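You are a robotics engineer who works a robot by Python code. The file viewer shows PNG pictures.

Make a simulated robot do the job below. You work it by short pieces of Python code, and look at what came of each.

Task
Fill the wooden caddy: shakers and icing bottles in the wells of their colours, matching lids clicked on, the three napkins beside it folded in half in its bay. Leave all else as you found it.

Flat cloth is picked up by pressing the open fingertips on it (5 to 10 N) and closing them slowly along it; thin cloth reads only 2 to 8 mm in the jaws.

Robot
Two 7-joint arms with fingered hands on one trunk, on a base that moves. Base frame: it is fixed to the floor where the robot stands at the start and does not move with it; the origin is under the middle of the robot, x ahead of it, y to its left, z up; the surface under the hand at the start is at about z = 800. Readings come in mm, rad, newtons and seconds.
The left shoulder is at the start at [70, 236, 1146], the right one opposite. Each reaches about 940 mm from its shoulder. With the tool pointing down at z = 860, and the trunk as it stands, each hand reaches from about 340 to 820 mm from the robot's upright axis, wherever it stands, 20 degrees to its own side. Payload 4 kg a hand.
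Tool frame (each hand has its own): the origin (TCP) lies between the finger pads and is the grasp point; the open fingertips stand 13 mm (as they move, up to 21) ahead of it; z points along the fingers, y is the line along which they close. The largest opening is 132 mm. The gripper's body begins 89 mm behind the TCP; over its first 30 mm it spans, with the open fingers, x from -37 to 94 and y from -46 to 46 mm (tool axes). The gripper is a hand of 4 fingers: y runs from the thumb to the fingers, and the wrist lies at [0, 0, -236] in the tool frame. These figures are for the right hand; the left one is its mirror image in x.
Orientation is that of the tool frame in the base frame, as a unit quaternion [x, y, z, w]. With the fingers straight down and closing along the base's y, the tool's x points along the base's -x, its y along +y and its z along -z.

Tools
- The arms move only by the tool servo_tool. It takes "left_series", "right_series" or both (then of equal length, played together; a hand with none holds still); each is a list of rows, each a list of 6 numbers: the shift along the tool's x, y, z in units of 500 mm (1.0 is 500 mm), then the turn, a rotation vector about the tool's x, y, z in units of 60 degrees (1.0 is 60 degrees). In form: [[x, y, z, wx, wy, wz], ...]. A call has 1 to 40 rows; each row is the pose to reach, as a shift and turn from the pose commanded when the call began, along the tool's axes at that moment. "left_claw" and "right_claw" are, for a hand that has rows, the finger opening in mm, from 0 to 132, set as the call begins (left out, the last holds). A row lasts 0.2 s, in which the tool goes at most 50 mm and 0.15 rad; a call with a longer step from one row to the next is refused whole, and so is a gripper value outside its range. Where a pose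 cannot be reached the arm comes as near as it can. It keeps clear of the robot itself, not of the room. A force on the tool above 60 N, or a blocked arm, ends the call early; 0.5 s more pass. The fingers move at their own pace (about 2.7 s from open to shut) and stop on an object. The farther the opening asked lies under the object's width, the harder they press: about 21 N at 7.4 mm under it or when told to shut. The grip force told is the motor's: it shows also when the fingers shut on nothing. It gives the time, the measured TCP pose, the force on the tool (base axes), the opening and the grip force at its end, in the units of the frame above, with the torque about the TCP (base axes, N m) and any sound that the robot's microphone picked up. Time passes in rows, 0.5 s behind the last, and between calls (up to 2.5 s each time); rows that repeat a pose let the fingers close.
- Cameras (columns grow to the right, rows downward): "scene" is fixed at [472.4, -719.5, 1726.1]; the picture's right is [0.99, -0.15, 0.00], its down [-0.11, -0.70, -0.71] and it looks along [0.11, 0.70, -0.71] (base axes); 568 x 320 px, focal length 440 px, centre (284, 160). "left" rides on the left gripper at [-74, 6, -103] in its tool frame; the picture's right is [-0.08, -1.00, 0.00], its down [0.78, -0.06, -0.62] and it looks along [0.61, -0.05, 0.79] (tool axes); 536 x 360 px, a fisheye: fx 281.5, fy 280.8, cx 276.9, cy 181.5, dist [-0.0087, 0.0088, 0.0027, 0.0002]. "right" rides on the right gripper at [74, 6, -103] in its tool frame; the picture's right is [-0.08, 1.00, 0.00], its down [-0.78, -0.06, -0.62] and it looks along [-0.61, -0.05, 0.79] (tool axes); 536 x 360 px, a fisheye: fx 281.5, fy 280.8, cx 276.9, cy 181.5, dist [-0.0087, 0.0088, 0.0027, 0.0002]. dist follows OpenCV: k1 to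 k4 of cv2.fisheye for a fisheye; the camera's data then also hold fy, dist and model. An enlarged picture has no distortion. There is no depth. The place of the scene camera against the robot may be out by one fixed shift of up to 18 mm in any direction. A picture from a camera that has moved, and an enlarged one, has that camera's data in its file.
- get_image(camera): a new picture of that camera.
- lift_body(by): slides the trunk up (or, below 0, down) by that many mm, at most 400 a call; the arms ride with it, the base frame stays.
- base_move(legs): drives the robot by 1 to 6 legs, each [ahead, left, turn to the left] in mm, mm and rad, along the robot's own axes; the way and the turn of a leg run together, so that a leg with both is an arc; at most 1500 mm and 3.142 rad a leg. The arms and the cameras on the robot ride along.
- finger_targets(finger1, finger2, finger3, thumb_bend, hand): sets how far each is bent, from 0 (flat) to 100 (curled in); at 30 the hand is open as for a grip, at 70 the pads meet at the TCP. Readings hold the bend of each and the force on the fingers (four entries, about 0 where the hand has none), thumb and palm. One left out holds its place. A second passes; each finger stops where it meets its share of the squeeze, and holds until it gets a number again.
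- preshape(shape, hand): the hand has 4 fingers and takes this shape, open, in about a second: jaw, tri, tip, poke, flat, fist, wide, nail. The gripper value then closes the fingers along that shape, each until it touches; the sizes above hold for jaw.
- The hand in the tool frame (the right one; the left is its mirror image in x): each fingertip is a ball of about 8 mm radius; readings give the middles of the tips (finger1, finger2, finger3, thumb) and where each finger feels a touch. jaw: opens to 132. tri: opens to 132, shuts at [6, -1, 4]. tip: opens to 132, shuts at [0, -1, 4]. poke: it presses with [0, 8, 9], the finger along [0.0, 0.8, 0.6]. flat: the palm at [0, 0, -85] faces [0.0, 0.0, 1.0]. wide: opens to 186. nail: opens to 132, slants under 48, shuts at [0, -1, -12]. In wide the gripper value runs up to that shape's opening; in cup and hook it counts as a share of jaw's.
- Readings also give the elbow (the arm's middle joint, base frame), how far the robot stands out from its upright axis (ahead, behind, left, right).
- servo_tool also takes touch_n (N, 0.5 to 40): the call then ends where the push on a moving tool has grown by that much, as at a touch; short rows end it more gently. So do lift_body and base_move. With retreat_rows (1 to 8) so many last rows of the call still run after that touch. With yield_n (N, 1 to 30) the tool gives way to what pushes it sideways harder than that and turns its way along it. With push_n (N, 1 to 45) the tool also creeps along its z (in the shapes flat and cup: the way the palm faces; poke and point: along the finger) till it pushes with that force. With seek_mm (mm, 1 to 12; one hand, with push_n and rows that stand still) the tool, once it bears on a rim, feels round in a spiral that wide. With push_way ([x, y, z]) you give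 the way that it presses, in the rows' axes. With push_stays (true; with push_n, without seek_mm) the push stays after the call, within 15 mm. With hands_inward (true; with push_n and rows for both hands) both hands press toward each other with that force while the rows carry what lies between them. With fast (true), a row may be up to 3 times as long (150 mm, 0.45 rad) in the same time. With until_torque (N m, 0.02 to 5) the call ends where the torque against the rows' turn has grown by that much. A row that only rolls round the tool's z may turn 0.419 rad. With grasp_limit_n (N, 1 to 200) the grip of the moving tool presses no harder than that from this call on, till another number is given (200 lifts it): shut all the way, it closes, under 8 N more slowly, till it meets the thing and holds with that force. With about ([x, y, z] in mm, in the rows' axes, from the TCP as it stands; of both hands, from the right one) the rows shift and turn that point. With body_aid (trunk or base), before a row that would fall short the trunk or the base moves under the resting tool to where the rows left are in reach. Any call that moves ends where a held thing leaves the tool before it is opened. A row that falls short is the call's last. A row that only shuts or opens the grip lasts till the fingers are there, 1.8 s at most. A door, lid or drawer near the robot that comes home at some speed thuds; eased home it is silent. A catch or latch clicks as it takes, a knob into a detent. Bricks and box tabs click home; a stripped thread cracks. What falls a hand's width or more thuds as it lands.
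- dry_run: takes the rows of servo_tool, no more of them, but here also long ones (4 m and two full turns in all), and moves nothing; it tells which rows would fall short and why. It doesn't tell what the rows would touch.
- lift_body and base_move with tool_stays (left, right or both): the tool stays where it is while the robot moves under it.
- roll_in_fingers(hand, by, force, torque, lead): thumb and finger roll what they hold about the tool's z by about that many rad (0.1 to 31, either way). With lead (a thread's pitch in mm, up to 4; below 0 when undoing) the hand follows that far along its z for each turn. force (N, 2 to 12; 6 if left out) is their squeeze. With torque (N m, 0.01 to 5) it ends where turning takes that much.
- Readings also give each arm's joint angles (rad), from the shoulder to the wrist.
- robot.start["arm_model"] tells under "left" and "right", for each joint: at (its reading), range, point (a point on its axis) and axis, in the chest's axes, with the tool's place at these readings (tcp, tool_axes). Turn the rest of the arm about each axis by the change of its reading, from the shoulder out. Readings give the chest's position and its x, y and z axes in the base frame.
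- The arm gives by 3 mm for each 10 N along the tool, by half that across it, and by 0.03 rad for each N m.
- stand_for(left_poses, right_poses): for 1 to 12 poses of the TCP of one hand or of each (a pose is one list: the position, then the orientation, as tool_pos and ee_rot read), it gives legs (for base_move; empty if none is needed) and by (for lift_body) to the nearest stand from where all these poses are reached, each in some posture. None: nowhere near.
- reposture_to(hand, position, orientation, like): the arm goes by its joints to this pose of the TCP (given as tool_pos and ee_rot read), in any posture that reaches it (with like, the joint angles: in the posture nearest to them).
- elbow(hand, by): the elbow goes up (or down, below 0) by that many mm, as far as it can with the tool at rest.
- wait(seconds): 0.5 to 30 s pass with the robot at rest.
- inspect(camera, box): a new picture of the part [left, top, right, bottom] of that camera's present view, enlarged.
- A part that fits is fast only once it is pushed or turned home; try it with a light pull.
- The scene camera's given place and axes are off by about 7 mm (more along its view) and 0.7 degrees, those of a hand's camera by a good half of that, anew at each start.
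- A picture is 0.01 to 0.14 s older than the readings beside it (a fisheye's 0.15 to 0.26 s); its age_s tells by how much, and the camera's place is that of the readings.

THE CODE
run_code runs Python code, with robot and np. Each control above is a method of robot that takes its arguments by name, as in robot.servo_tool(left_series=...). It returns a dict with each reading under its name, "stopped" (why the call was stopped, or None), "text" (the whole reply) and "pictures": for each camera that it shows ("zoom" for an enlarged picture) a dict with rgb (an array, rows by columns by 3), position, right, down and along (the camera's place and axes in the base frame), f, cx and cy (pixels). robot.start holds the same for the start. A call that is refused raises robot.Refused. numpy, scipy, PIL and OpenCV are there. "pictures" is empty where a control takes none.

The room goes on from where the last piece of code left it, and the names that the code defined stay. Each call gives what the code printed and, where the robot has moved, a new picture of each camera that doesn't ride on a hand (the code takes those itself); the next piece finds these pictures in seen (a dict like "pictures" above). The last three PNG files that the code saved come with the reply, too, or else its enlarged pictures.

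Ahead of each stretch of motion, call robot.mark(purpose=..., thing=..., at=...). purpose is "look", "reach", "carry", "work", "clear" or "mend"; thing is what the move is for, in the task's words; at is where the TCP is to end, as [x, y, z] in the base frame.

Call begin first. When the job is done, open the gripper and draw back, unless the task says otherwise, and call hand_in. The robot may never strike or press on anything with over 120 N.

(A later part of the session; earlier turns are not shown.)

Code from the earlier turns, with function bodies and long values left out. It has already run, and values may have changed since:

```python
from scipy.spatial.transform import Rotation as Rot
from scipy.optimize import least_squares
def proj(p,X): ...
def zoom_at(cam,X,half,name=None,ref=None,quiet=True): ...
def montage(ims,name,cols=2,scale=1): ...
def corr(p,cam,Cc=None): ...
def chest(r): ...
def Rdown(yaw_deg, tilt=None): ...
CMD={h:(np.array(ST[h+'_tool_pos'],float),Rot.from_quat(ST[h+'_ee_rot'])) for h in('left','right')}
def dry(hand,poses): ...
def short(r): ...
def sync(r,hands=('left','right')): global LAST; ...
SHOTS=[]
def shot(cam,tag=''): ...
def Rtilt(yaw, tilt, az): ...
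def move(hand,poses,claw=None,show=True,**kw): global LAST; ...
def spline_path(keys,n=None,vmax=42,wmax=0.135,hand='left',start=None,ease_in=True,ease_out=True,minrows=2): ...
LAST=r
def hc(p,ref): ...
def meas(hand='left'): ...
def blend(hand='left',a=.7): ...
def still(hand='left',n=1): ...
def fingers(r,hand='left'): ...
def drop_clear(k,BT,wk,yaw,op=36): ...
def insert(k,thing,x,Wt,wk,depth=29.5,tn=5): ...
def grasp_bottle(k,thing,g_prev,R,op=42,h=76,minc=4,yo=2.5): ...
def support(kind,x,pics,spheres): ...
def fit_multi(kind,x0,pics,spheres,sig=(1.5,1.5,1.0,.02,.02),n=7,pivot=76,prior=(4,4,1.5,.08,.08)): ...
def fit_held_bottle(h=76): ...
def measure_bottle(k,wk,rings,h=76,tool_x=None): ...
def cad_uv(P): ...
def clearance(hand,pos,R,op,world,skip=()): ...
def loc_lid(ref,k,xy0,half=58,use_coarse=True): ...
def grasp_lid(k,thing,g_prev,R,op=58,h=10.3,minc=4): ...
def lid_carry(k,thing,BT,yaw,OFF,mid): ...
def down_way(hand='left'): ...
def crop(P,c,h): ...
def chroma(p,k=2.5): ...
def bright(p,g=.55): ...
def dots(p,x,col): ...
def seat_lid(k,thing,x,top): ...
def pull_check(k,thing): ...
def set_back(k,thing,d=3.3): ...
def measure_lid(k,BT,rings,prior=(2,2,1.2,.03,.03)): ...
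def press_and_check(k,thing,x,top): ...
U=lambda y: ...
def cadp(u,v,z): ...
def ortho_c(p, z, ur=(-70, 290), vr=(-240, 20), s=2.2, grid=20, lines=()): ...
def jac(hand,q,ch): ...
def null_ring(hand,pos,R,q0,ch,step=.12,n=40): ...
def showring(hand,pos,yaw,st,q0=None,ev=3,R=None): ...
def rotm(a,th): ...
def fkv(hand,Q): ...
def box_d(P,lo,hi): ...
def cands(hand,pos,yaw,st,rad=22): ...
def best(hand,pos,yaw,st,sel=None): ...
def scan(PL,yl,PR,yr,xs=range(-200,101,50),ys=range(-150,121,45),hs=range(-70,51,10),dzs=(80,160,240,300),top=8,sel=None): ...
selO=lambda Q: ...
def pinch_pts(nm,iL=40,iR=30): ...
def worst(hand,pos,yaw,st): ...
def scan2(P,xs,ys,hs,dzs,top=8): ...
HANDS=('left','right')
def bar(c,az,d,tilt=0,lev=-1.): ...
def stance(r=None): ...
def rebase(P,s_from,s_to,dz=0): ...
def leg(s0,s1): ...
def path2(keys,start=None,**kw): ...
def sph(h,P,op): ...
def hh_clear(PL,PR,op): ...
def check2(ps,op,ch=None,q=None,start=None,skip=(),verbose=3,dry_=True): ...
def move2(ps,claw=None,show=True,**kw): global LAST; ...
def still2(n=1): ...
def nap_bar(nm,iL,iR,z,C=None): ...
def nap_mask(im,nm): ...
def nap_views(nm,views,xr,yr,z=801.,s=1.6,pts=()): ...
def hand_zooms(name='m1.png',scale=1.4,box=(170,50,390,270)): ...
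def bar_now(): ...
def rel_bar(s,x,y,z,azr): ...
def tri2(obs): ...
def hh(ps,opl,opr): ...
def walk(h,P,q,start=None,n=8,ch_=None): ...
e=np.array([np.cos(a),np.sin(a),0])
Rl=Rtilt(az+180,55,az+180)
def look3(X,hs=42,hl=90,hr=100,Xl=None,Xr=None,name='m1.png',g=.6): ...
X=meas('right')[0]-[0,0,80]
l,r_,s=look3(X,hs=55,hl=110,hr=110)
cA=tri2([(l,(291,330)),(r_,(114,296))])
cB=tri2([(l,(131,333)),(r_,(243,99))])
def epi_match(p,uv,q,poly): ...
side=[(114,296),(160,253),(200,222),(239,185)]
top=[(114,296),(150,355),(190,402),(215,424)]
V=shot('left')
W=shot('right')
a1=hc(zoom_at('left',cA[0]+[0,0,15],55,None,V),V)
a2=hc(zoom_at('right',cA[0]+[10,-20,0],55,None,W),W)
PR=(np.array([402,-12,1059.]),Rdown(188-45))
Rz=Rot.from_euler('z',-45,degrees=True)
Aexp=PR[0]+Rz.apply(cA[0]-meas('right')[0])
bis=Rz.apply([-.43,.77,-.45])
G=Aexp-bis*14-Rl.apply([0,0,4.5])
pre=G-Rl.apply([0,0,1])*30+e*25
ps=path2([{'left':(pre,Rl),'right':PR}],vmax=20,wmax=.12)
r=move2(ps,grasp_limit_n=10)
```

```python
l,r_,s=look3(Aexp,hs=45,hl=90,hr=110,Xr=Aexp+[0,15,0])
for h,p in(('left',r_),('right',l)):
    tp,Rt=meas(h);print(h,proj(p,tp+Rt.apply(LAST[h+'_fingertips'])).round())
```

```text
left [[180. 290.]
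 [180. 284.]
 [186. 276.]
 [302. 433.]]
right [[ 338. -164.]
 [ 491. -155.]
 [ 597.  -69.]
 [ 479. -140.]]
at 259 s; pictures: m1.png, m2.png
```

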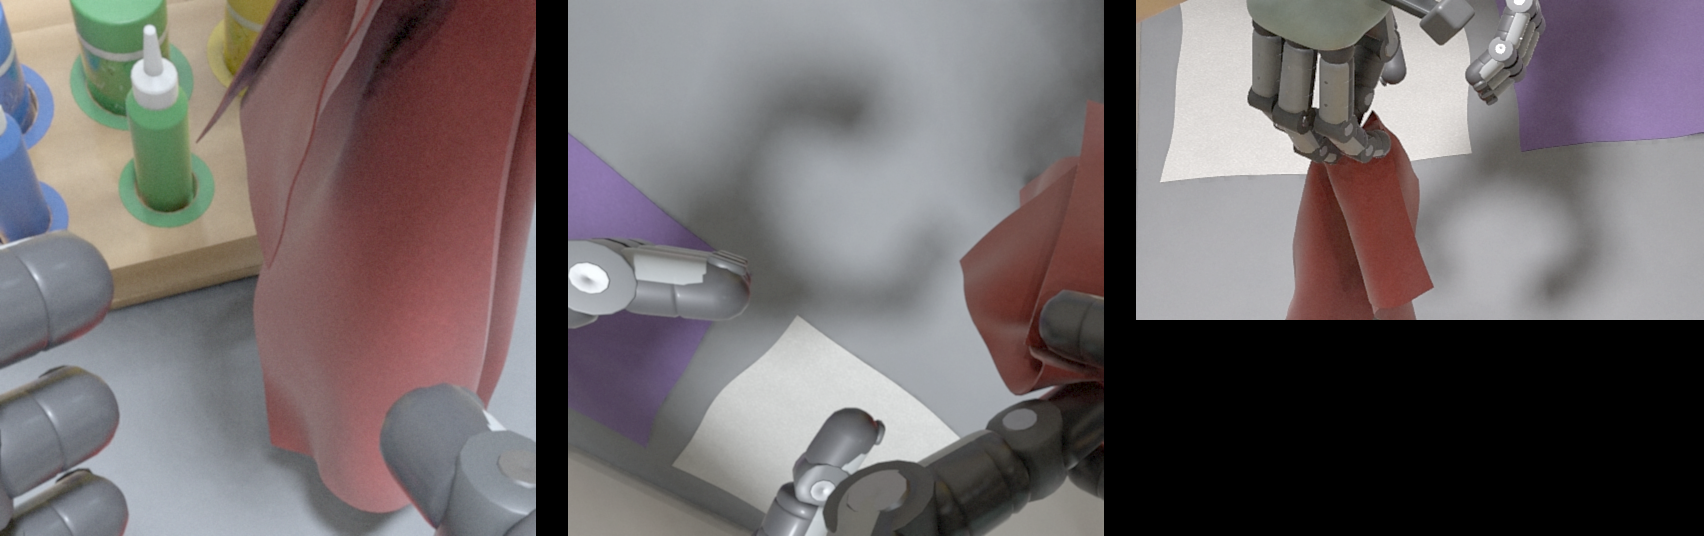

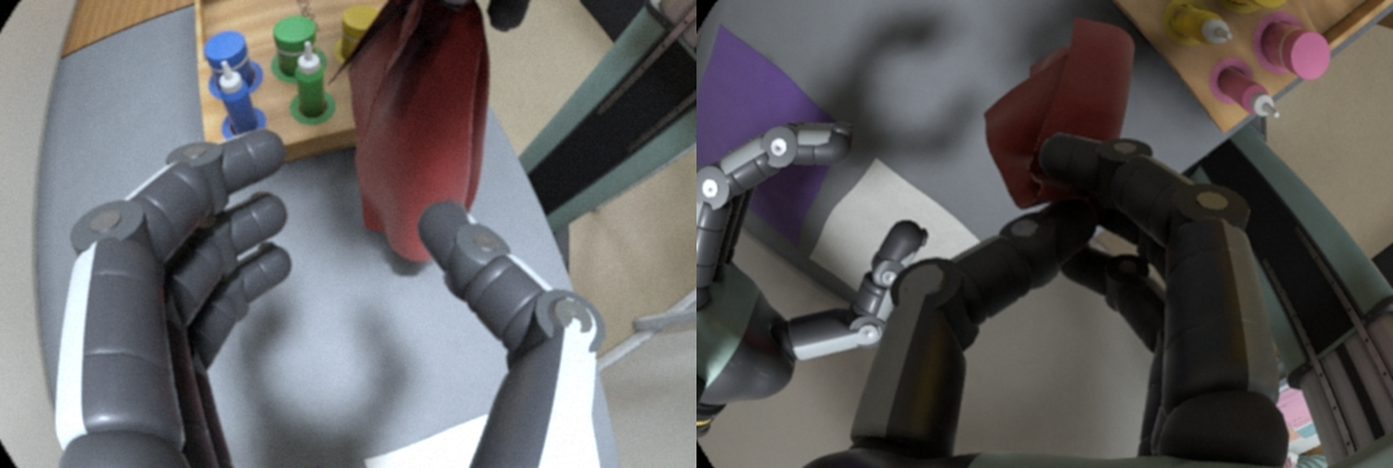

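```python
tp,Rt=meas('left');T=tp+Rt.apply(LAST['left_fingertips'])
def shift_from(p,Xs,uvs):
    f=lambda d:np.concatenate([(proj(p,Xs+d)-uvs).ravel()/2,d/4])
    return least_squares(f,np.zeros(3)).x
dL=shift_from(r_,T[[0,3]],np.array([[154,291],[282,437.]]));print(dL)
l2=dict(l,position=l['position']+dL)
cA=tri2([(l2,(270,266)),(r_,(393,262))]);print(cA,'B',tri2([(l2,(197,141)),(r_,(520,100))]))
A_l=cA[0]-dL;print('A in left tool',Rt.inv().apply(A_l-tp))
for uv in((285,220),(300,175),(322,110)): print('top',epi_match(l2,uv,r_,[(393,262),(400,300),(425,355),(445,388)])[0]-cA[0])
for uv in((258,235),(250,180),(242,110)): print('side',epi_match(l2,uv,r_,[(393,262),(420,232),(470,197),(512,165)])[0]-cA[0])
V=shot('left');W=shot('right')
a1=hc(zoom_at('left',A_l+[0,0,10],50,None,V),V);a2=hc(zoom_at('right',cA[0],60,None,W),W)
montage([bright(a1,.55)['rgb'],bright(a2,.55)['rgb']],'m1.png',scale=1.4)
```

```text
[4.2  4.38 1.95]
(array([434.58,   5.66, 983.55]), [1.0, 1.0]) B (array([438.89, -61.43, 951.01]), [1.8, 1.8])
A in left tool [ 1.87 -3.47 73.83]
top [-3.58 -1.47 16.28]
top [-6.08 -3.45 28.78]
top [-9.9  -6.87 43.01]
side [ 1.9  -3.62  8.85]
side [ 3.4  -8.96 22.53]
side [  4.82 -14.72  37.41]
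at 260 s; pictures: m1.png
```

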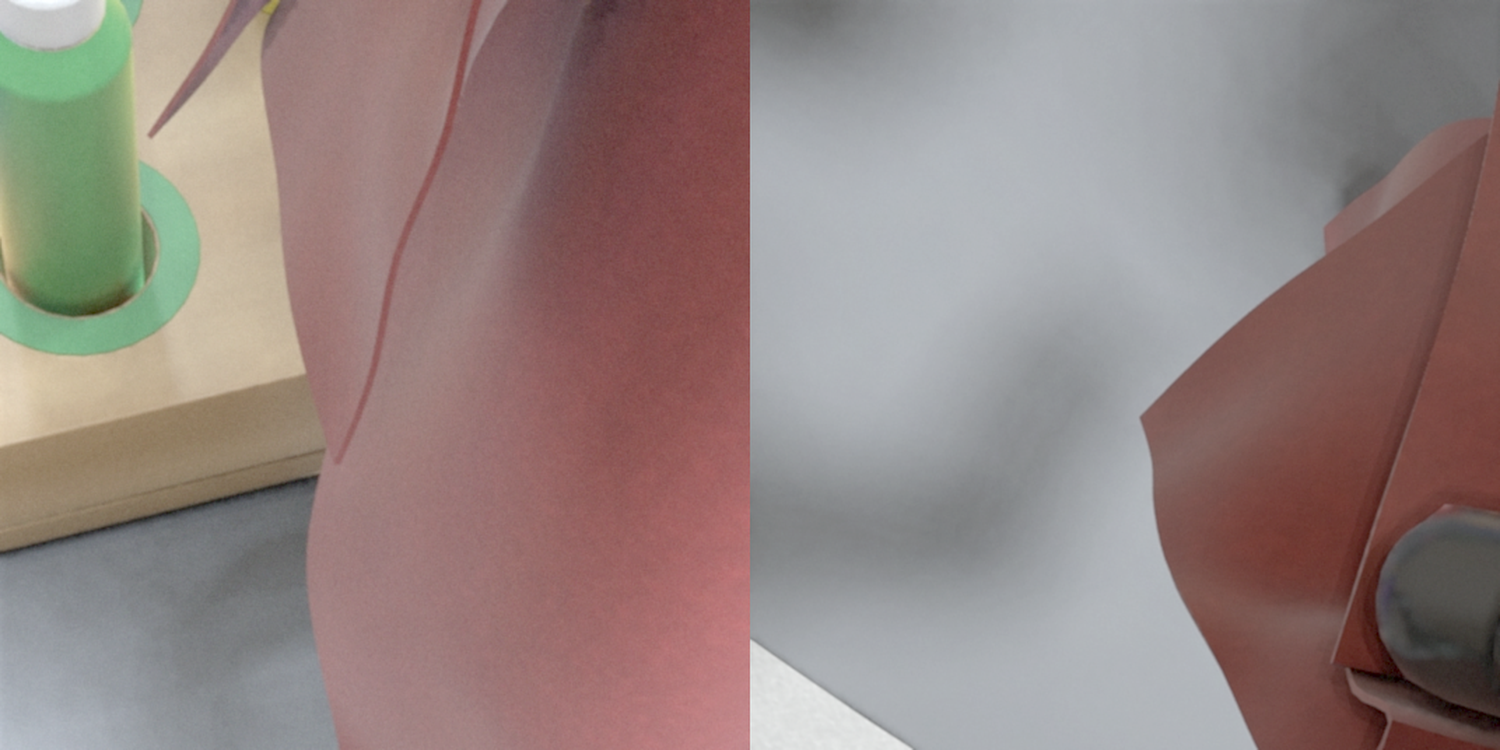

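```python
Pp=cA[0]+12*np.array([-.2,-.12,.97])+11*np.array([.1,-.99,-.1])-dL;print(Pp)
qL=np.array(LAST['left_joint angles'])
for az in(73,80,87):
    for tilt in(65,72,80,88):
        Rl=Rtilt(az+180,tilt,az+180);G=Pp-Rl.apply([0,-4,4.5]);q,er,w=walk('left',(G,Rl),qL)
        print(az,tilt,q,round(er),round(w),hh({'left':[(G+dL,Rl),(G,Rl)],'right':[CMD['right']]*2},24,0))
```

```text
[429.08 -11.05 992.14]
73 65 [ 1.43  0.2  -1.79  1.02 -0.94  1.11  1.96] 0 178 [9. 3.]
73 72 [ 1.39  0.18 -1.81  0.93 -0.91  1.25  1.93] 0 178 [22. 16.]
73 80 [ 1.33  0.14 -1.84  0.81 -0.85  1.42  1.92] 0 179 [38. 32.]
73 88 [ 1.27  0.09 -1.87  0.68 -0.77  1.59  1.94] 0 179 [41. 38.]
80 65 [ 1.34  0.33 -1.62  1.18 -0.91  0.91  2.08] 0 149 [6. 0.]
80 72 [ 1.29  0.32 -1.61  1.11 -0.89  1.02  2.03] 0 155 [19. 14.]
80 80 [ 1.24  0.29 -1.61  1.01 -0.87  1.17  1.99] 0 163 [36. 31.]
80 88 [ 1.19  0.24 -1.62  0.89 -0.84  1.32  1.95] 0 169 [43. 40.]
87 65 [ 1.26  0.43 -1.51  1.34 -0.85  0.74  2.2 ] 0 122 [ 5. -1.]
87 72 [ 1.2   0.43 -1.48  1.28 -0.83  0.84  2.15] 0 125 [18. 13.]
87 80 [ 1.13  0.4  -1.44  1.19 -0.81  0.96  2.09] 0 134 [34. 30.]
87 88 [ 1.07  0.37 -1.42  1.09 -0.8   1.1   2.04] 0 143 [42. 41.]
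at 260 s; pictures: none, as the robot has not moved
```

```python
Rl=Rtilt(260,75,260);G=Pp-Rl.apply([0,-4,4.5]);pre=G-Rl.apply([0,0,27])
ps=spline_path([((CMD['left'][0]+pre)/2+[0,10,-3],Rtilt(257,66,257)),(pre,Rl)],vmax=18,wmax=.1)
print(hh({'left':ps,'right':[CMD['right']]*len(ps)},30,0),short(dry('left',ps)))
robot.mark(purpose='mend',thing='red napkin',at=[float(v) for v in G])
r=move('left',ps,claw=26);blend('left',1.)
l,r_,s=look3(cA[0],hs=35,hl=70,hr=70)
tp,Rt=meas('left');T=tp+Rt.apply(LAST['left_fingertips']);print(proj(r_,T+dL).round(),proj(l,T).round())
```

```text
[51. 54. 53. 49. 44. 42.] every row is in reach
t=261.3 stop=None
 left pos=[ 438.1   18.1 1000.6] yaw=-100.0 zax=[-0.167, -0.952, -0.255] F=[1.8 2.3 1.1] M=[ 0.1   0.06 -0.24] op=25.7 grip=0.0 q=[ 1.3   0.33 -1.62  1.06 -0.92  1.12  1.98]
  left joints allow a turn about the tool's z of: [6.283, -1.396]
  stops so far: 1, the hardest at 60 N
[[120. 285.]
 [133. 262.]
 [148. 247.]
 [276. 451.]] [[ 63.  59.]
 [ 67. 234.]
 [ 78. 378.]
 [433. 271.]]
at 261 s; pictures: scene, m1.png, m2.png
```

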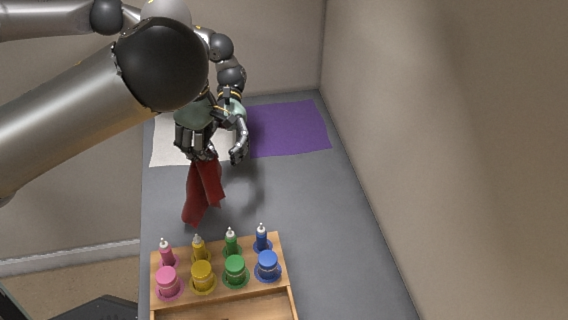

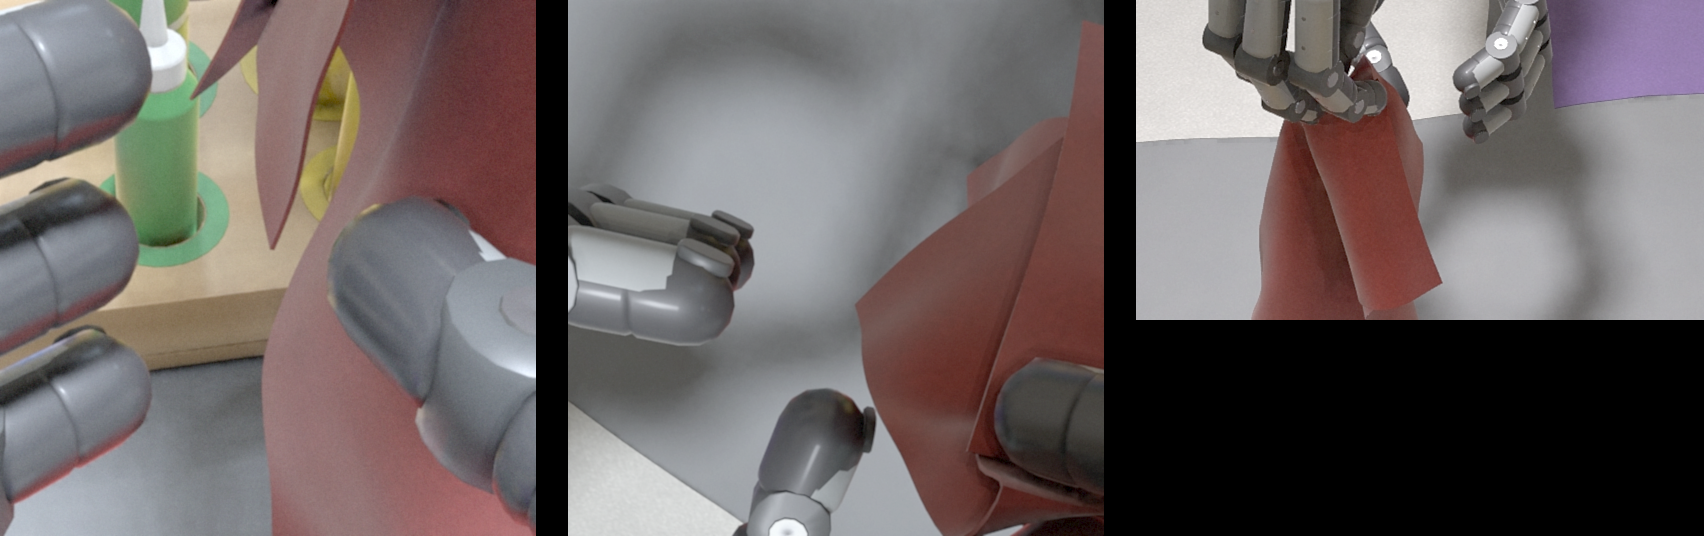

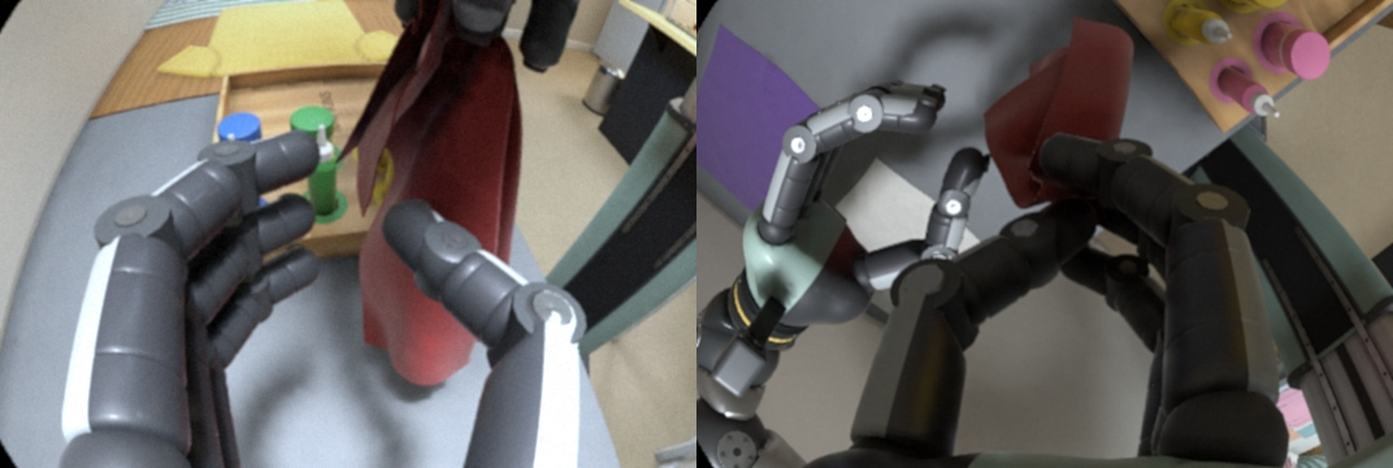

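```python
G2=G+Rl.apply([0,-3,1]);ps=[(pre+Rl.apply([0,-3,7]),Rl),(pre+Rl.apply([0,-3,18]),Rl),(G2,Rl)]
robot.mark(purpose='mend',thing='red napkin',at=[float(v) for v in G2])
r=move('left',ps,show=False);blend('left',1.)
l,r_,s=look3(Pp,hs=35,hl=70,hr=70,name='m3.png')
r=move('left',still(n=6),claw=0,grasp_limit_n=10);fingers(r);blend('left',1.)
l,r_,s=look3(Pp,hs=35,hl=70,hr=70)
```

```text
t=265.0 stop=None
 left pos=[429.8  -8.6 993.1] yaw=-99.7 zax=[-0.163, -0.953, -0.255] F=[1.2 2.3 1.3] M=[ 0.12  0.03 -0.15] op=0.0 grip=9.8 q=[ 1.25  0.33 -1.56  1.11 -0.91  1.03  2.  ]
  left_mean force: [1.47, 2.31, 1.23]
  right_mean force: [-0.09, -0.24, -0.03]
  left joints allow a turn about the tool's z of: [6.283, -1.396]
  stops so far: 1, the hardest at 60 N
 tips [[-23.9, -5.1, 2.8], [-0.1, 12.2, 6.9], [22.1, -4.8, 2.5], [-0.3, -3.7, 4.0]] ff [0.1, 0.0, 0.0, 0.1, 0.0, 0.0]
at 266 s; pictures: scene, m3.png, m1.png, m2.png
```

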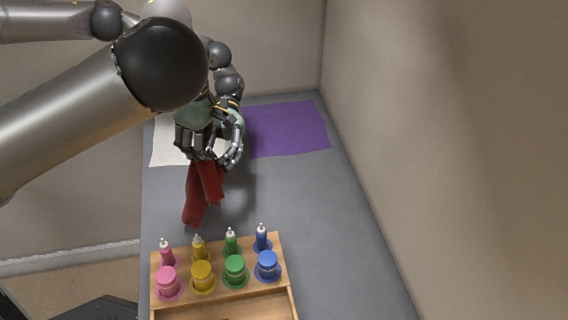

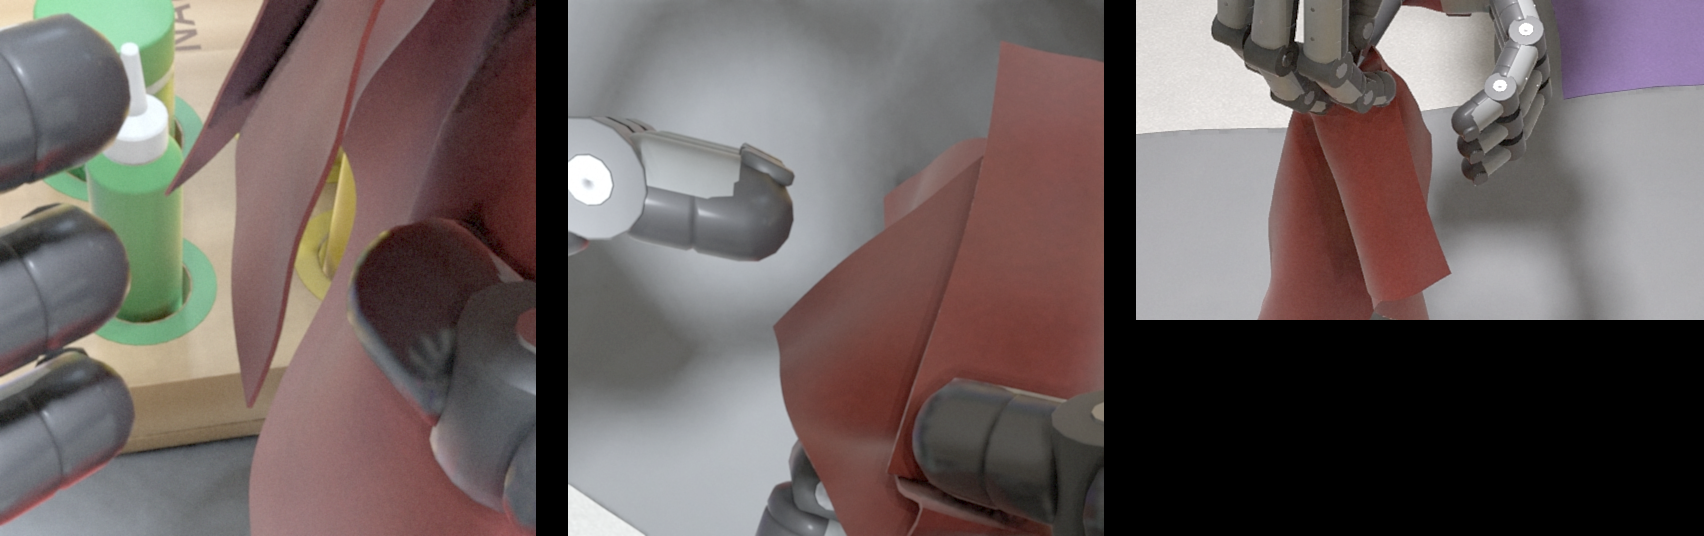

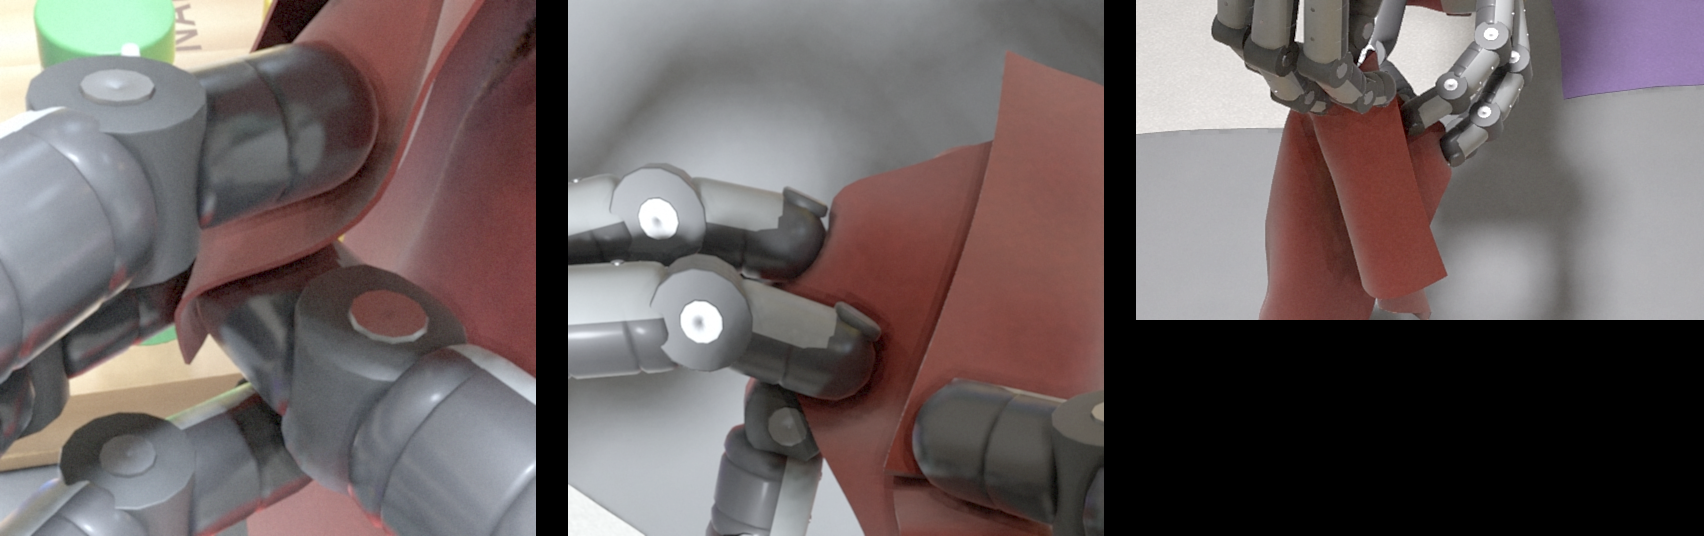

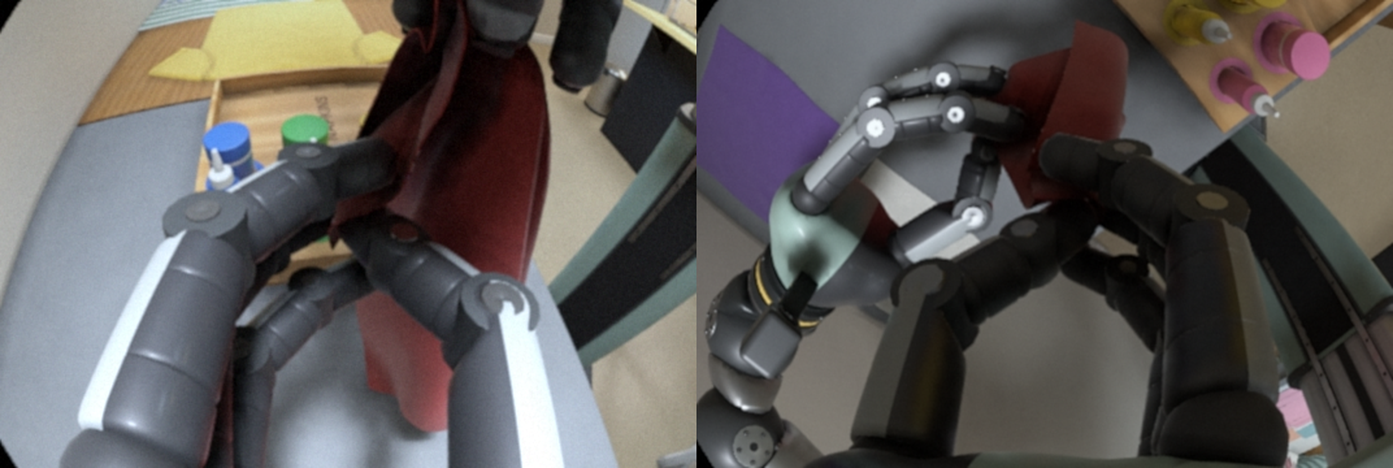

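```python
cp,cR_=chest(LAST);ch1=(cp+[0,0,130],cR_);st1={h:(CMD[h][0]+[0,0,130],CMD[h][1]) for h in HANDS}
k1={'left':(np.array([445,25,1140.]),Rtilt(258,65,258)),'right':(np.array([385,-45,1200.]),Rdown(135))}
k2={'left':(np.array([465,85,1175.]),Rtilt(250,30,250)),'right':(np.array([365,-85,1130.]),Rtilt(100,25,60))}
k3={'left':(np.array([480,130,1200.]),Rtilt(240,0,240)),'right':(np.array([385,0,990.]),Rtilt(55,70,55))}
ps=path2([k1,k2,k3],start=st1,vmax=30,wmax=.14);q1=check2(ps,44,ch=ch1,start=st1,verbose=2,dry_=False);print(hh(ps,0,44))
```

```text
left 1 [ 434.   -0. 1127.] [ 1.29  0.32 -1.6   1.08 -0.93  1.05  2.  ] 0 [ 189.  331. 1336.]
   left 3 [ 447.   30. 1143.] [ 1.45  0.29 -1.73  1.05 -1.    1.06  1.97] 0 [ 204.  327. 1385.]
   left 5 [ 454.   50. 1154.] [ 1.58  0.26 -1.82  1.06 -1.05  1.01  1.95] 0 [ 212.  319. 1427.]
   left 7 [ 459.   67. 1164.] [ 1.7   0.22 -1.9   1.08 -1.1   0.95  1.93] 0 [ 217.  307. 1463.]
   left 9 [ 464.   83. 1174.] [ 1.79  0.16 -1.97  1.1  -1.15  0.89  1.92] 0 [ 221.  289. 1495.]
   left 11 [ 470.   99. 1183.] [ 1.88  0.12 -2.02  1.14 -1.18  0.8   1.9 ] 0 [ 220.  275. 1522.]
   left 13 [ 475.  114. 1191.] [ 1.95  0.09 -2.06  1.2  -1.2   0.7   1.89] 0 [ 218.  262. 1545.]
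   left 15 [ 479.  127. 1198.] [ 2.01  0.06 -2.09  1.26 -1.22  0.59  1.89] 0 [ 216.  250. 1563.]
   left 16 [ 480.  130. 1200.] [ 2.02  0.05 -2.09  1.27 -1.22  0.57  1.89] 0 [ 215.  247. 1566.]
left ik err 0.3 elbow-wall 155 joint margin [0.95 0.45 0.47 1.02 0.24 0.94 1.01] clear (np.float64(202.42561496293723), 'gB')
   right 1 [ 395.  -24. 1194.] [ 2.09  0.42 -1.97  1.98 -1.22  0.36 -0.56] 0 [ 392. -304. 1581.]
   right 3 [ 378.  -59. 1195.] [ 2.1   0.6  -1.94  2.19 -1.2   0.26 -0.29] 0 [ 390. -365. 1572.]
   right 5 [ 369.  -77. 1168.] [ 2.04  0.78 -1.96  2.37 -1.11  0.02 -0.07] 0 [ 386. -420. 1540.]
   right 7 [ 365.  -85. 1135.] [ 1.93  0.9  -2.02  2.48 -1.01 -0.29  0.08] 0 [ 382. -455. 1501.]
   right 9 [ 366.  -81. 1104.] [ 0.91  1.1  -1.1   2.49 -1.13 -0.56 -0.14] 1 [ 326. -522. 1328.]
   right 11 [ 368.  -66. 1070.] [ 0.54  1.22 -1.12  2.44 -0.43 -0.66 -0.59] 0 [ 271. -564. 1312.]
   right 13 [ 374.  -41. 1034.] [ 0.28  1.12 -1.19  2.3   0.16 -0.55 -0.94] 0 [ 241. -557. 1261.]
   right 15 [383.  -8. 998.] [ 0.16  0.92 -1.22  2.1   0.44 -0.36 -1.03] 0 [ 215. -522. 1200.]
   right 16 [385.   0. 990.] [ 0.15  0.87 -1.23  2.05  0.49 -0.31 -1.03] 0 [ 209. -512. 1186.]
right ik err 1.9 elbow-wall 435 joint margin [0.86 0.83 0.55 0.02 0.23 1.35 1.97] clear (np.float64(20.857394068612976), 'pB')
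rows 16 hand-hand 36.8
[ 33.  46.  61.  77.  94. 110. 126. 140. 154. 167. 179. 191. 197. 203. 209. 212.]
at 266 s; pictures: none, as the robot has not moved
```

```python
DZ=140;ch1=(cp+[0,0,DZ],cR_);st1={h:(CMD[h][0]+[0,0,DZ],CMD[h][1]) for h in HANDS}
for az,tl,xx in((85,65,470),(95,70,470),(80,60,490)):
    k1={'left':(np.array([445,25,1152.]),Rtilt(258,65,258)),'right':(np.array([405,-48,1208.]),Rdown(135))}
    k2={'left':(np.array([465,85,1205.]),Rtilt(255,30,255)),'right':(np.array([440,-75,1150.]),Rtilt(110,25,az))}
    k3={'left':(np.array([480,135,1250.]),Rtilt(250,0,250)),'right':(np.array([xx,0,1045.]),Rtilt(az,tl,az))}
    ps=path2([k1,k2,k3],start=st1,vmax=30,wmax=.14);q1=check2(ps,44,ch=ch1,start=st1,verbose=5,dry_=False);print(hh(ps,0,44))
```

```text
left 1 [ 435.    1. 1138.] [ 1.3   0.31 -1.61  1.08 -0.93  1.05  1.99] 0 [ 190.  331. 1348.]
   left 6 [ 460.   69. 1190.] [ 1.71  0.26 -1.83  1.14 -1.14  0.88  2.  ] 0 [ 210.  318. 1478.]
   left 11 [ 476.  122. 1238.] [ 2.    0.1  -2.    1.21 -1.3   0.65  1.99] 0 [ 211.  262. 1572.]
   left 13 [ 480.  135. 1250.] [ 2.05  0.06 -2.04  1.22 -1.33  0.6   1.99] 0 [ 209.  246. 1589.]
left ik err 0.2 elbow-wall 155 joint margin [0.92 0.46 0.53 1.02 0.13 0.94 1.  ] clear (np.float64(211.64310183710077), 'gB')
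   right 1 [ 402.  -26. 1203.] [ 2.09  0.43 -1.98  1.97 -1.22  0.36 -0.59] 0 [ 393. -306. 1591.]
   right 6 [ 438.  -75. 1154.] [ 1.92  0.95 -2.01  2.15 -0.92  0.07 -0.39] 0 [ 375. -470. 1505.]
   right 11 [ 465.  -26. 1069.] [ 1.41  1.08 -2.04  1.93 -0.1   0.14 -0.5 ] 0 [ 354. -507. 1395.]
   right 13 [ 470.   -0. 1045.] [ 1.24  1.   -2.02  1.82  0.13  0.18 -0.47] 0 [ 360. -488. 1359.]
right ik err 0.3 elbow-wall 434 joint margin [0.87 0.83 0.52 0.37 0.23 1.65 2.42] clear (np.float64(72.15737126381411), 'gB')
rows 13 hand-hand 37.2
[ 28.  36.  48.  62.  80. 100. 119. 137. 151. 162. 174. 185. 191.]
   left 1 [ 435.    1. 1138.] [ 1.3   0.31 -1.61  1.08 -0.93  1.05  1.99] 0 [ 190.  331. 1348.]
   left 6 [ 460.   69. 1190.] [ 1.71  0.26 -1.83  1.14 -1.14  0.88  2.  ] 0 [ 210.  318. 1478.]
   left 11 [ 476.  122. 1238.] [ 2.    0.1  -2.    1.21 -1.3   0.65  1.99] 0 [ 211.  262. 1572.]
   left 13 [ 480.  135. 1250.] [ 2.05  0.06 -2.04  1.22 -1.33  0.6   1.99] 0 [ 209.  246. 1589.]
left ik err 0.2 elbow-wall 155 joint margin [0.92 0.46 0.53 1.02 0.13 0.94 1.  ] clear (np.float64(211.64310183710077), 'gB')
   right 1 [ 402.  -26. 1203.] [ 2.09  0.43 -1.98  1.97 -1.22  0.36 -0.59] 0 [ 393. -306. 1591.]
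   right 6 [ 438.  -75. 1154.] [ 1.91  0.94 -2.01  2.09 -0.93  0.16 -0.41] 0 [ 376. -468. 1503.]
   right 11 [ 465.  -26. 1069.] [ 1.37  1.05 -2.    1.8  -0.11  0.38 -0.57] 0 [ 359. -498. 1387.]
   right 13 [ 470.    0. 1045.] [ 1.19  0.96 -1.96  1.66  0.11  0.47 -0.53] 0 [ 363. -476. 1346.]
right ik err 0.3 elbow-wall 434 joint margin [0.87 0.83 0.54 0.42 0.23 1.54 2.42] clear (np.float64(65.1056733314247), 'bB')
rows 13 hand-hand 37.3
[ 28.  36.  48.  62.  80. 100. 119. 137. 152. 164. 177. 188. 194.]
   left 1 [ 435.    1. 1138.] [ 1.3   0.31 -1.61  1.08 -0.93  1.05  1.99] 0 [ 190.  331. 1348.]
   left 6 [ 460.   69. 1190.] [ 1.71  0.26 -1.83  1.14 -1.14  0.88  2.  ] 0 [ 210.  318. 1478.]
   left 11 [ 476.  122. 1238.] [ 2.    0.1  -2.    1.21 -1.3   0.65  1.99] 0 [ 211.  262. 1572.]
   left 13 [ 480.  135. 1250.] [ 2.05  0.06 -2.04  1.22 -1.33  0.6   1.99] 0 [ 209.  246. 1589.]
left ik err 0.2 elbow-wall 155 joint margin [0.92 0.46 0.53 1.02 0.13 0.94 1.  ] clear (np.float64(211.64310183710077), 'gB')
   right 1 [ 402.  -26. 1203.] [ 2.09  0.43 -1.98  1.97 -1.22  0.36 -0.59] 0 [ 393. -306. 1591.]
   right 6 [ 437.  -75. 1155.] [ 1.93  0.94 -2.02  2.17 -0.93  0.02 -0.37] 0 [ 375. -469. 1507.]
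   right 11 [ 480.  -25. 1068.] [ 1.44  1.06 -2.04  1.95 -0.15  0.02 -0.43] 0 [ 359. -501. 1401.]
   right 13 [ 490.   -0. 1045.] [ 1.3   0.99 -2.02  1.84  0.05  0.05 -0.39] 0 [ 366. -483. 1369.]
right ik err 0.3 elbow-wall 434 joint margin [0.87 0.83 0.52 0.34 0.23 1.65 2.42] clear (np.float64(85.27868198564258), 'gB')
rows 13 hand-hand 37.1
[ 28.  36.  48.  62.  80.  99. 119. 138. 148. 159. 171. 181. 187.]
at 266 s; pictures: none, as the robot has not moved
```

```python
robot.mark(purpose='mend',thing='red napkin',at=[float(v) for v in CMD['left'][0]+[0,0,140]])
r=robot.lift_body(by=140);sync(r);print(r['stopped'],r['trunk travel left (down, up)'])
r=move('right',still('right',3),claw=50);blend('right',1.)
l,r_,s=look3(meas('left')[0]-[0,0,100],hs=75,hl=130,hr=130,Xl=meas('left')[0],Xr=meas('right')[0]-[0,0,60])
```

```text
None [-920.0, 20.0]
t=269.6 stop=None
 right pos=[ 401.4  -11.4 1198.5] yaw=143.3 zax=[-0.002, 0.007, -1.0] F=[-0.2  0.1 -0.5] M=[-0.1  -0.07  0.06] op=50.2 grip=0.1 q=[ 2.08  0.39 -1.98  1.95 -1.2   0.36 -0.61]
  left_mean force: [1.7, 2.13, 1.21]
  right_mean force: [-0.31, -0.05, -0.28]
  right joints allow a turn about the tool's z of: [3.665, -2.443]
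  stops so far: 1, the hardest at 60 N
at 271 s; pictures: scene, m1.png, m2.png
```

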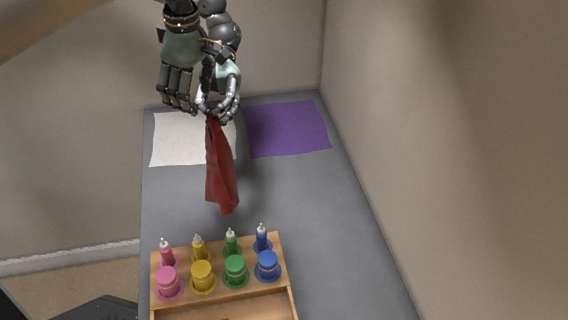

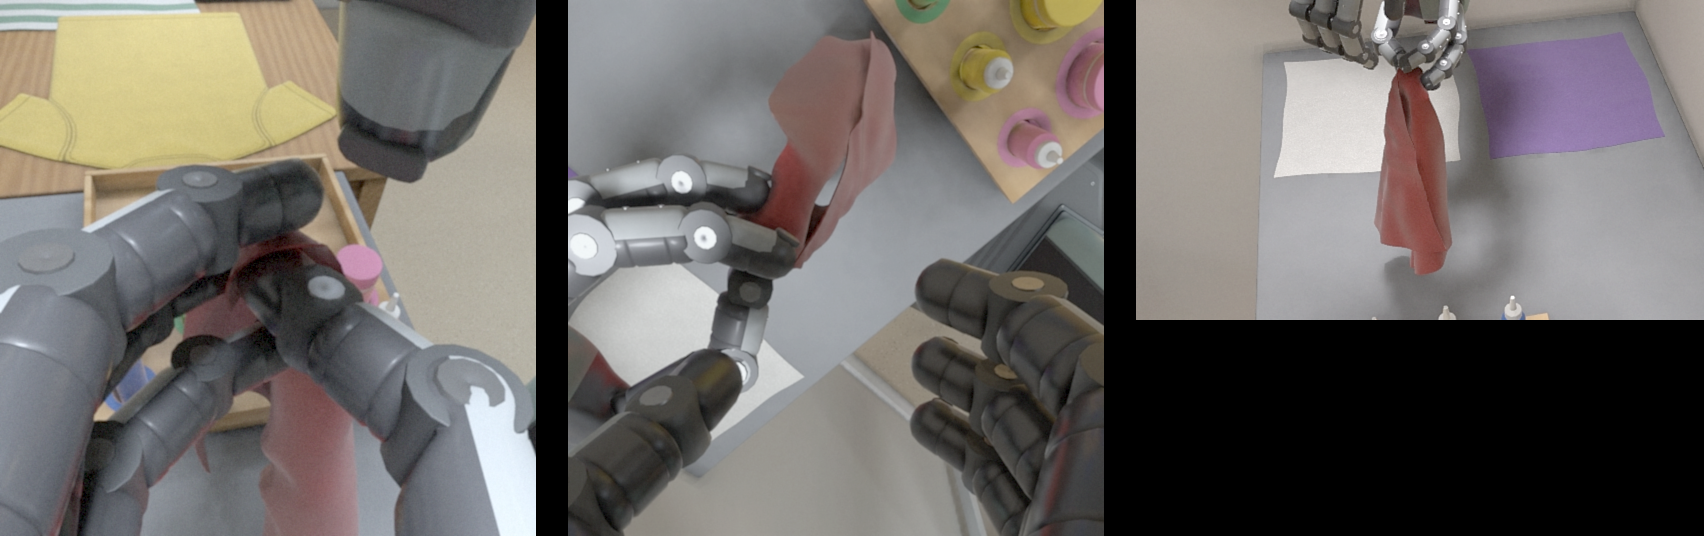

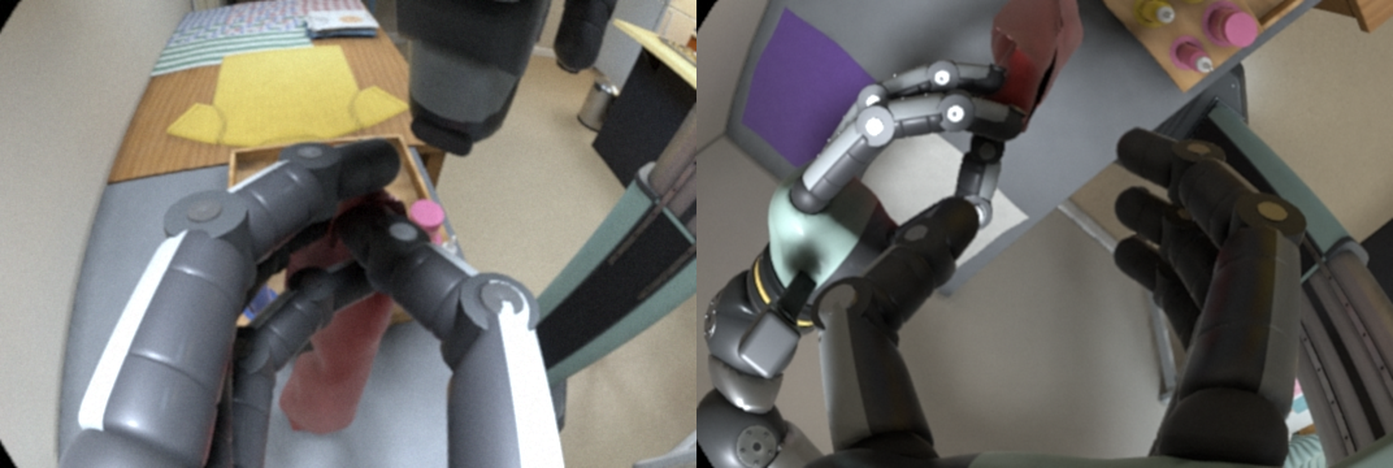

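```python
az,tl=85,65
k1={'left':(np.array([445,25,1152.]),Rtilt(258,65,258)),'right':(np.array([405,-48,1208.]),Rdown(135))}
k2={'left':(np.array([465,85,1205.]),Rtilt(255,30,255)),'right':(np.array([440,-78,1150.]),Rtilt(110,25,az))}
k3={'left':(np.array([480,135,1250.]),Rtilt(250,0,250)),'right':(np.array([475,0,1045.]),Rtilt(az,tl,az))}
ps=path2([k1,k2,k3],vmax=24,wmax=.12);q1=check2(ps,50,verbose=0);print(hh(ps,0,50))
robot.mark(purpose='mend',thing='red napkin',at=[475.,0.,1045.])
r=move2(ps);[blend(h,1.) for h in HANDS];print(r['left_fingertips'],r['left_elbow'],r['right_elbow'])
```

```text
left ik err 0.3 elbow-wall 154 joint margin [0.9  0.46 0.5  1.04 0.17 0.94 0.97] clear (np.float64(209.64090568665944), 'gB')
right ik err 0.2 elbow-wall 433 joint margin [0.86 0.82 0.51 0.36 0.23 1.65 2.41] clear (np.float64(72.86144540011044), 'gB')
rows 16 hand-hand 32.1
dry: every row is in reach
[ 30.  30.  39.  49.  63.  78.  95. 111. 126. 140. 151. 160. 168. 178. 186. 191.]
t=277.8 stop=None
 left pos=[ 479.6  134.9 1251.1] yaw=-110.2 zax=[-0.002, 0.006, -1.0] F=[ 0.4 -0.2  0.3] M=[ 0.04  0.05 -0.01] op=0.0 grip=10.4 q=[ 2.1   0.05 -2.1   1.28 -1.25  0.64  2.04]
 right pos=[ 474.7   -1.  1045.1] yaw=84.9 zax=[0.08, 0.903, -0.422] F=[-0.3 -0.1  0.3] M=[-0.09  0.   -0.08] op=50.2 grip=0.2 q=[ 1.23  1.01 -2.    1.82  0.12  0.17 -0.48]
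  left joints allow a turn about the tool's z of: [5.411, -1.047]
  right joints allow a turn about the tool's z of: [3.665, -2.618]
  stops so far: 1, the hardest at 60 N
[[-23.2, -5.4, 1.3], [0.1, 12.7, 7.8], [22.1, -4.8, 2.5], [-0.7, -3.6, 4.0]] [201.0, 243.1, 1603.9] [356.8, -490.0, 1357.9]
at 278 s; pictures: scene
```

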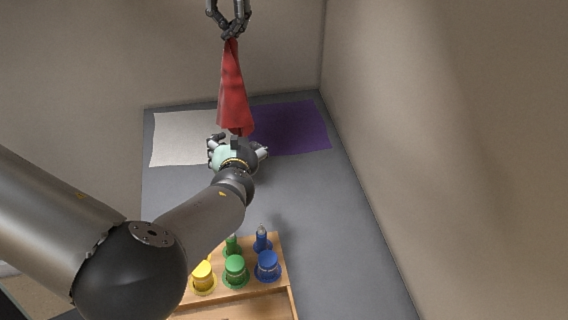

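```python
X=meas('left')[0]-[0,0,240]
def look2(X,hs=60,hr=120,g=.6,sc=1.5):
    V=shot('left');W=shot('right');S=shot('scene')
    s=corr(zoom_at('scene',X,hs,None,S),'scene');r_=hc(zoom_at('right',X,hr,None,W),W)
    montage([bright(r_,g)['rgb'],bright(s,g)['rgb']],'m1.png',cols=2,scale=sc)
    montage([V['rgb'],W['rgb']],'m2.png',scale=1.3)
    return hc(V,V),r_,s
l,r_,s=look2(X)
```

```text
at 280 s; pictures: m1.png, m2.png
```

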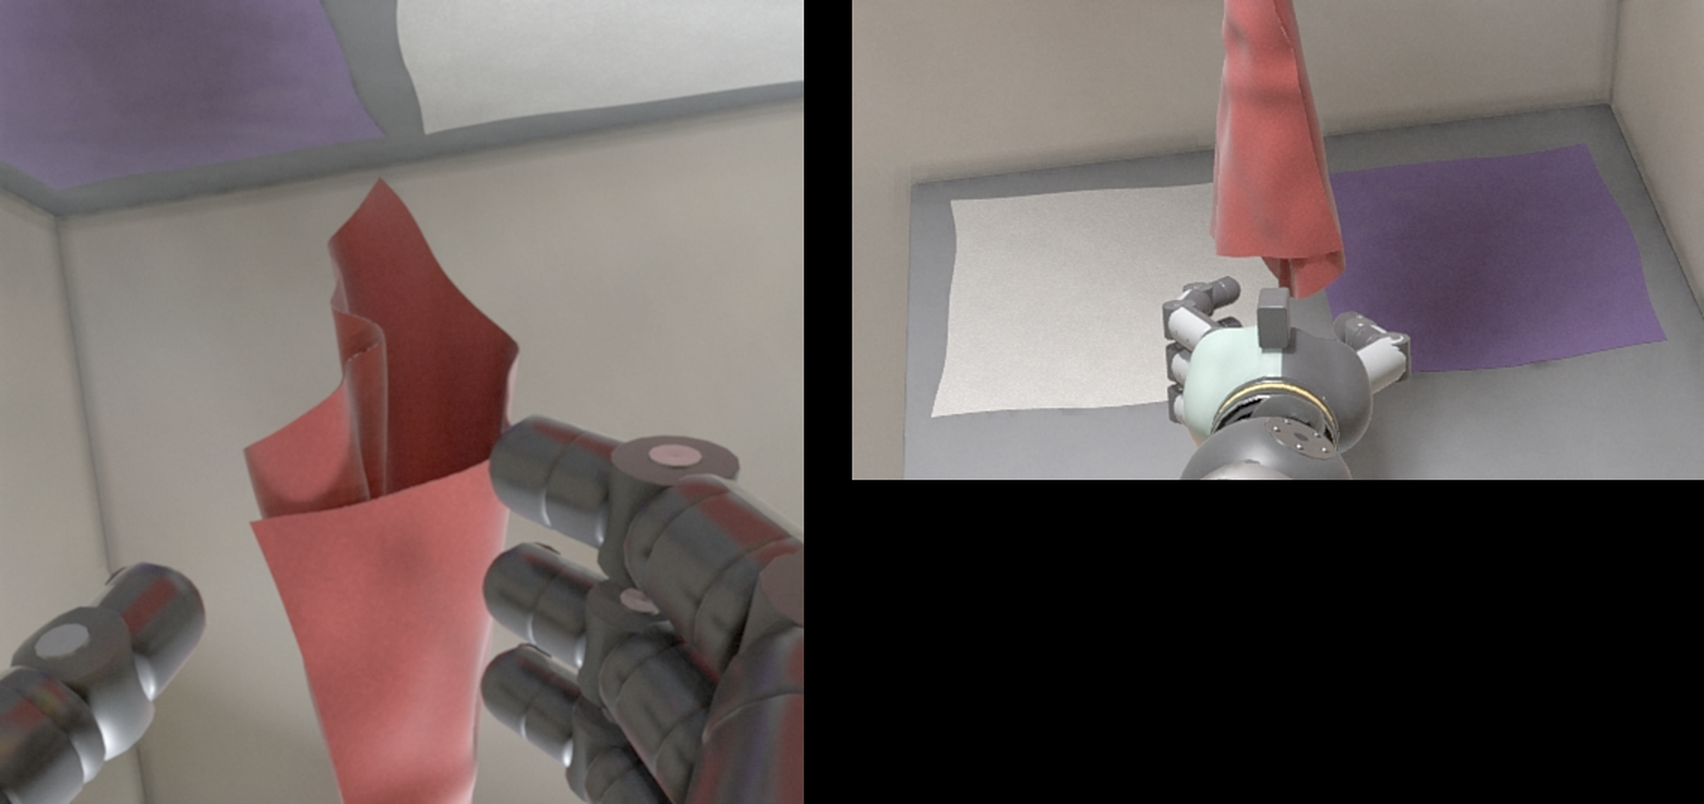

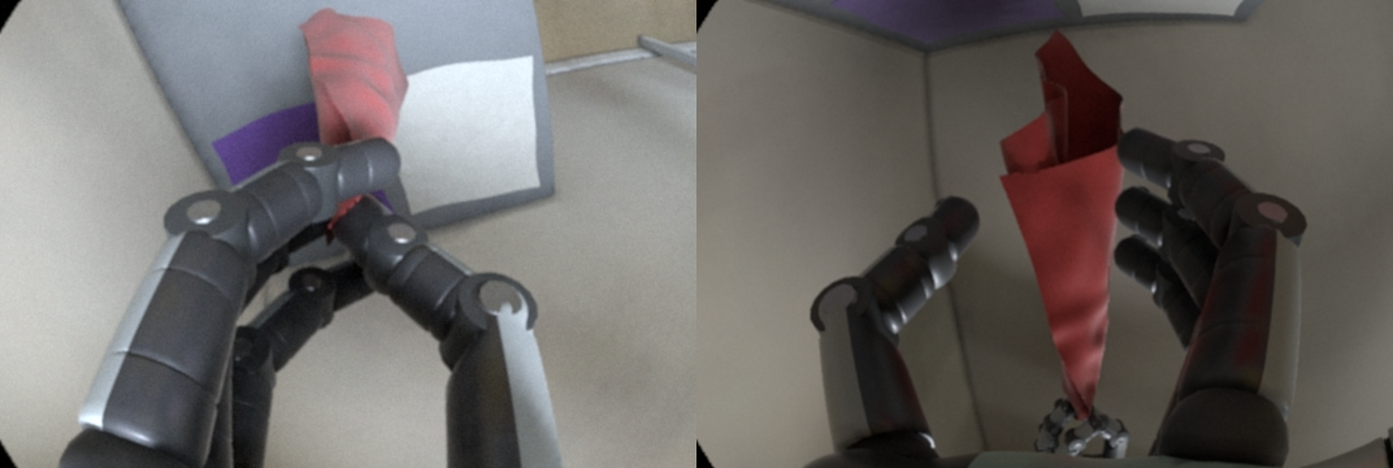

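```python
l,r_,s=look2(X)
V=SHOTS[-3];lz=hc(robot.inspect(camera='left',box=[210,0,330,120])['pictures']['zoom'],V)
W=SHOTS[-2];rz=hc(zoom_at('right',X+[0,-20,0],60,None,W),W);S=SHOTS[-1];sz=corr(zoom_at('scene',X+[0,-20,0],27,None,S),'scene')
montage([bright(p,.6)['rgb'] for p in(lz,rz,sz)],'m1.png',cols=3,scale=1.1)
```

```text
at 280 s; pictures: m2.png, m1.png
```

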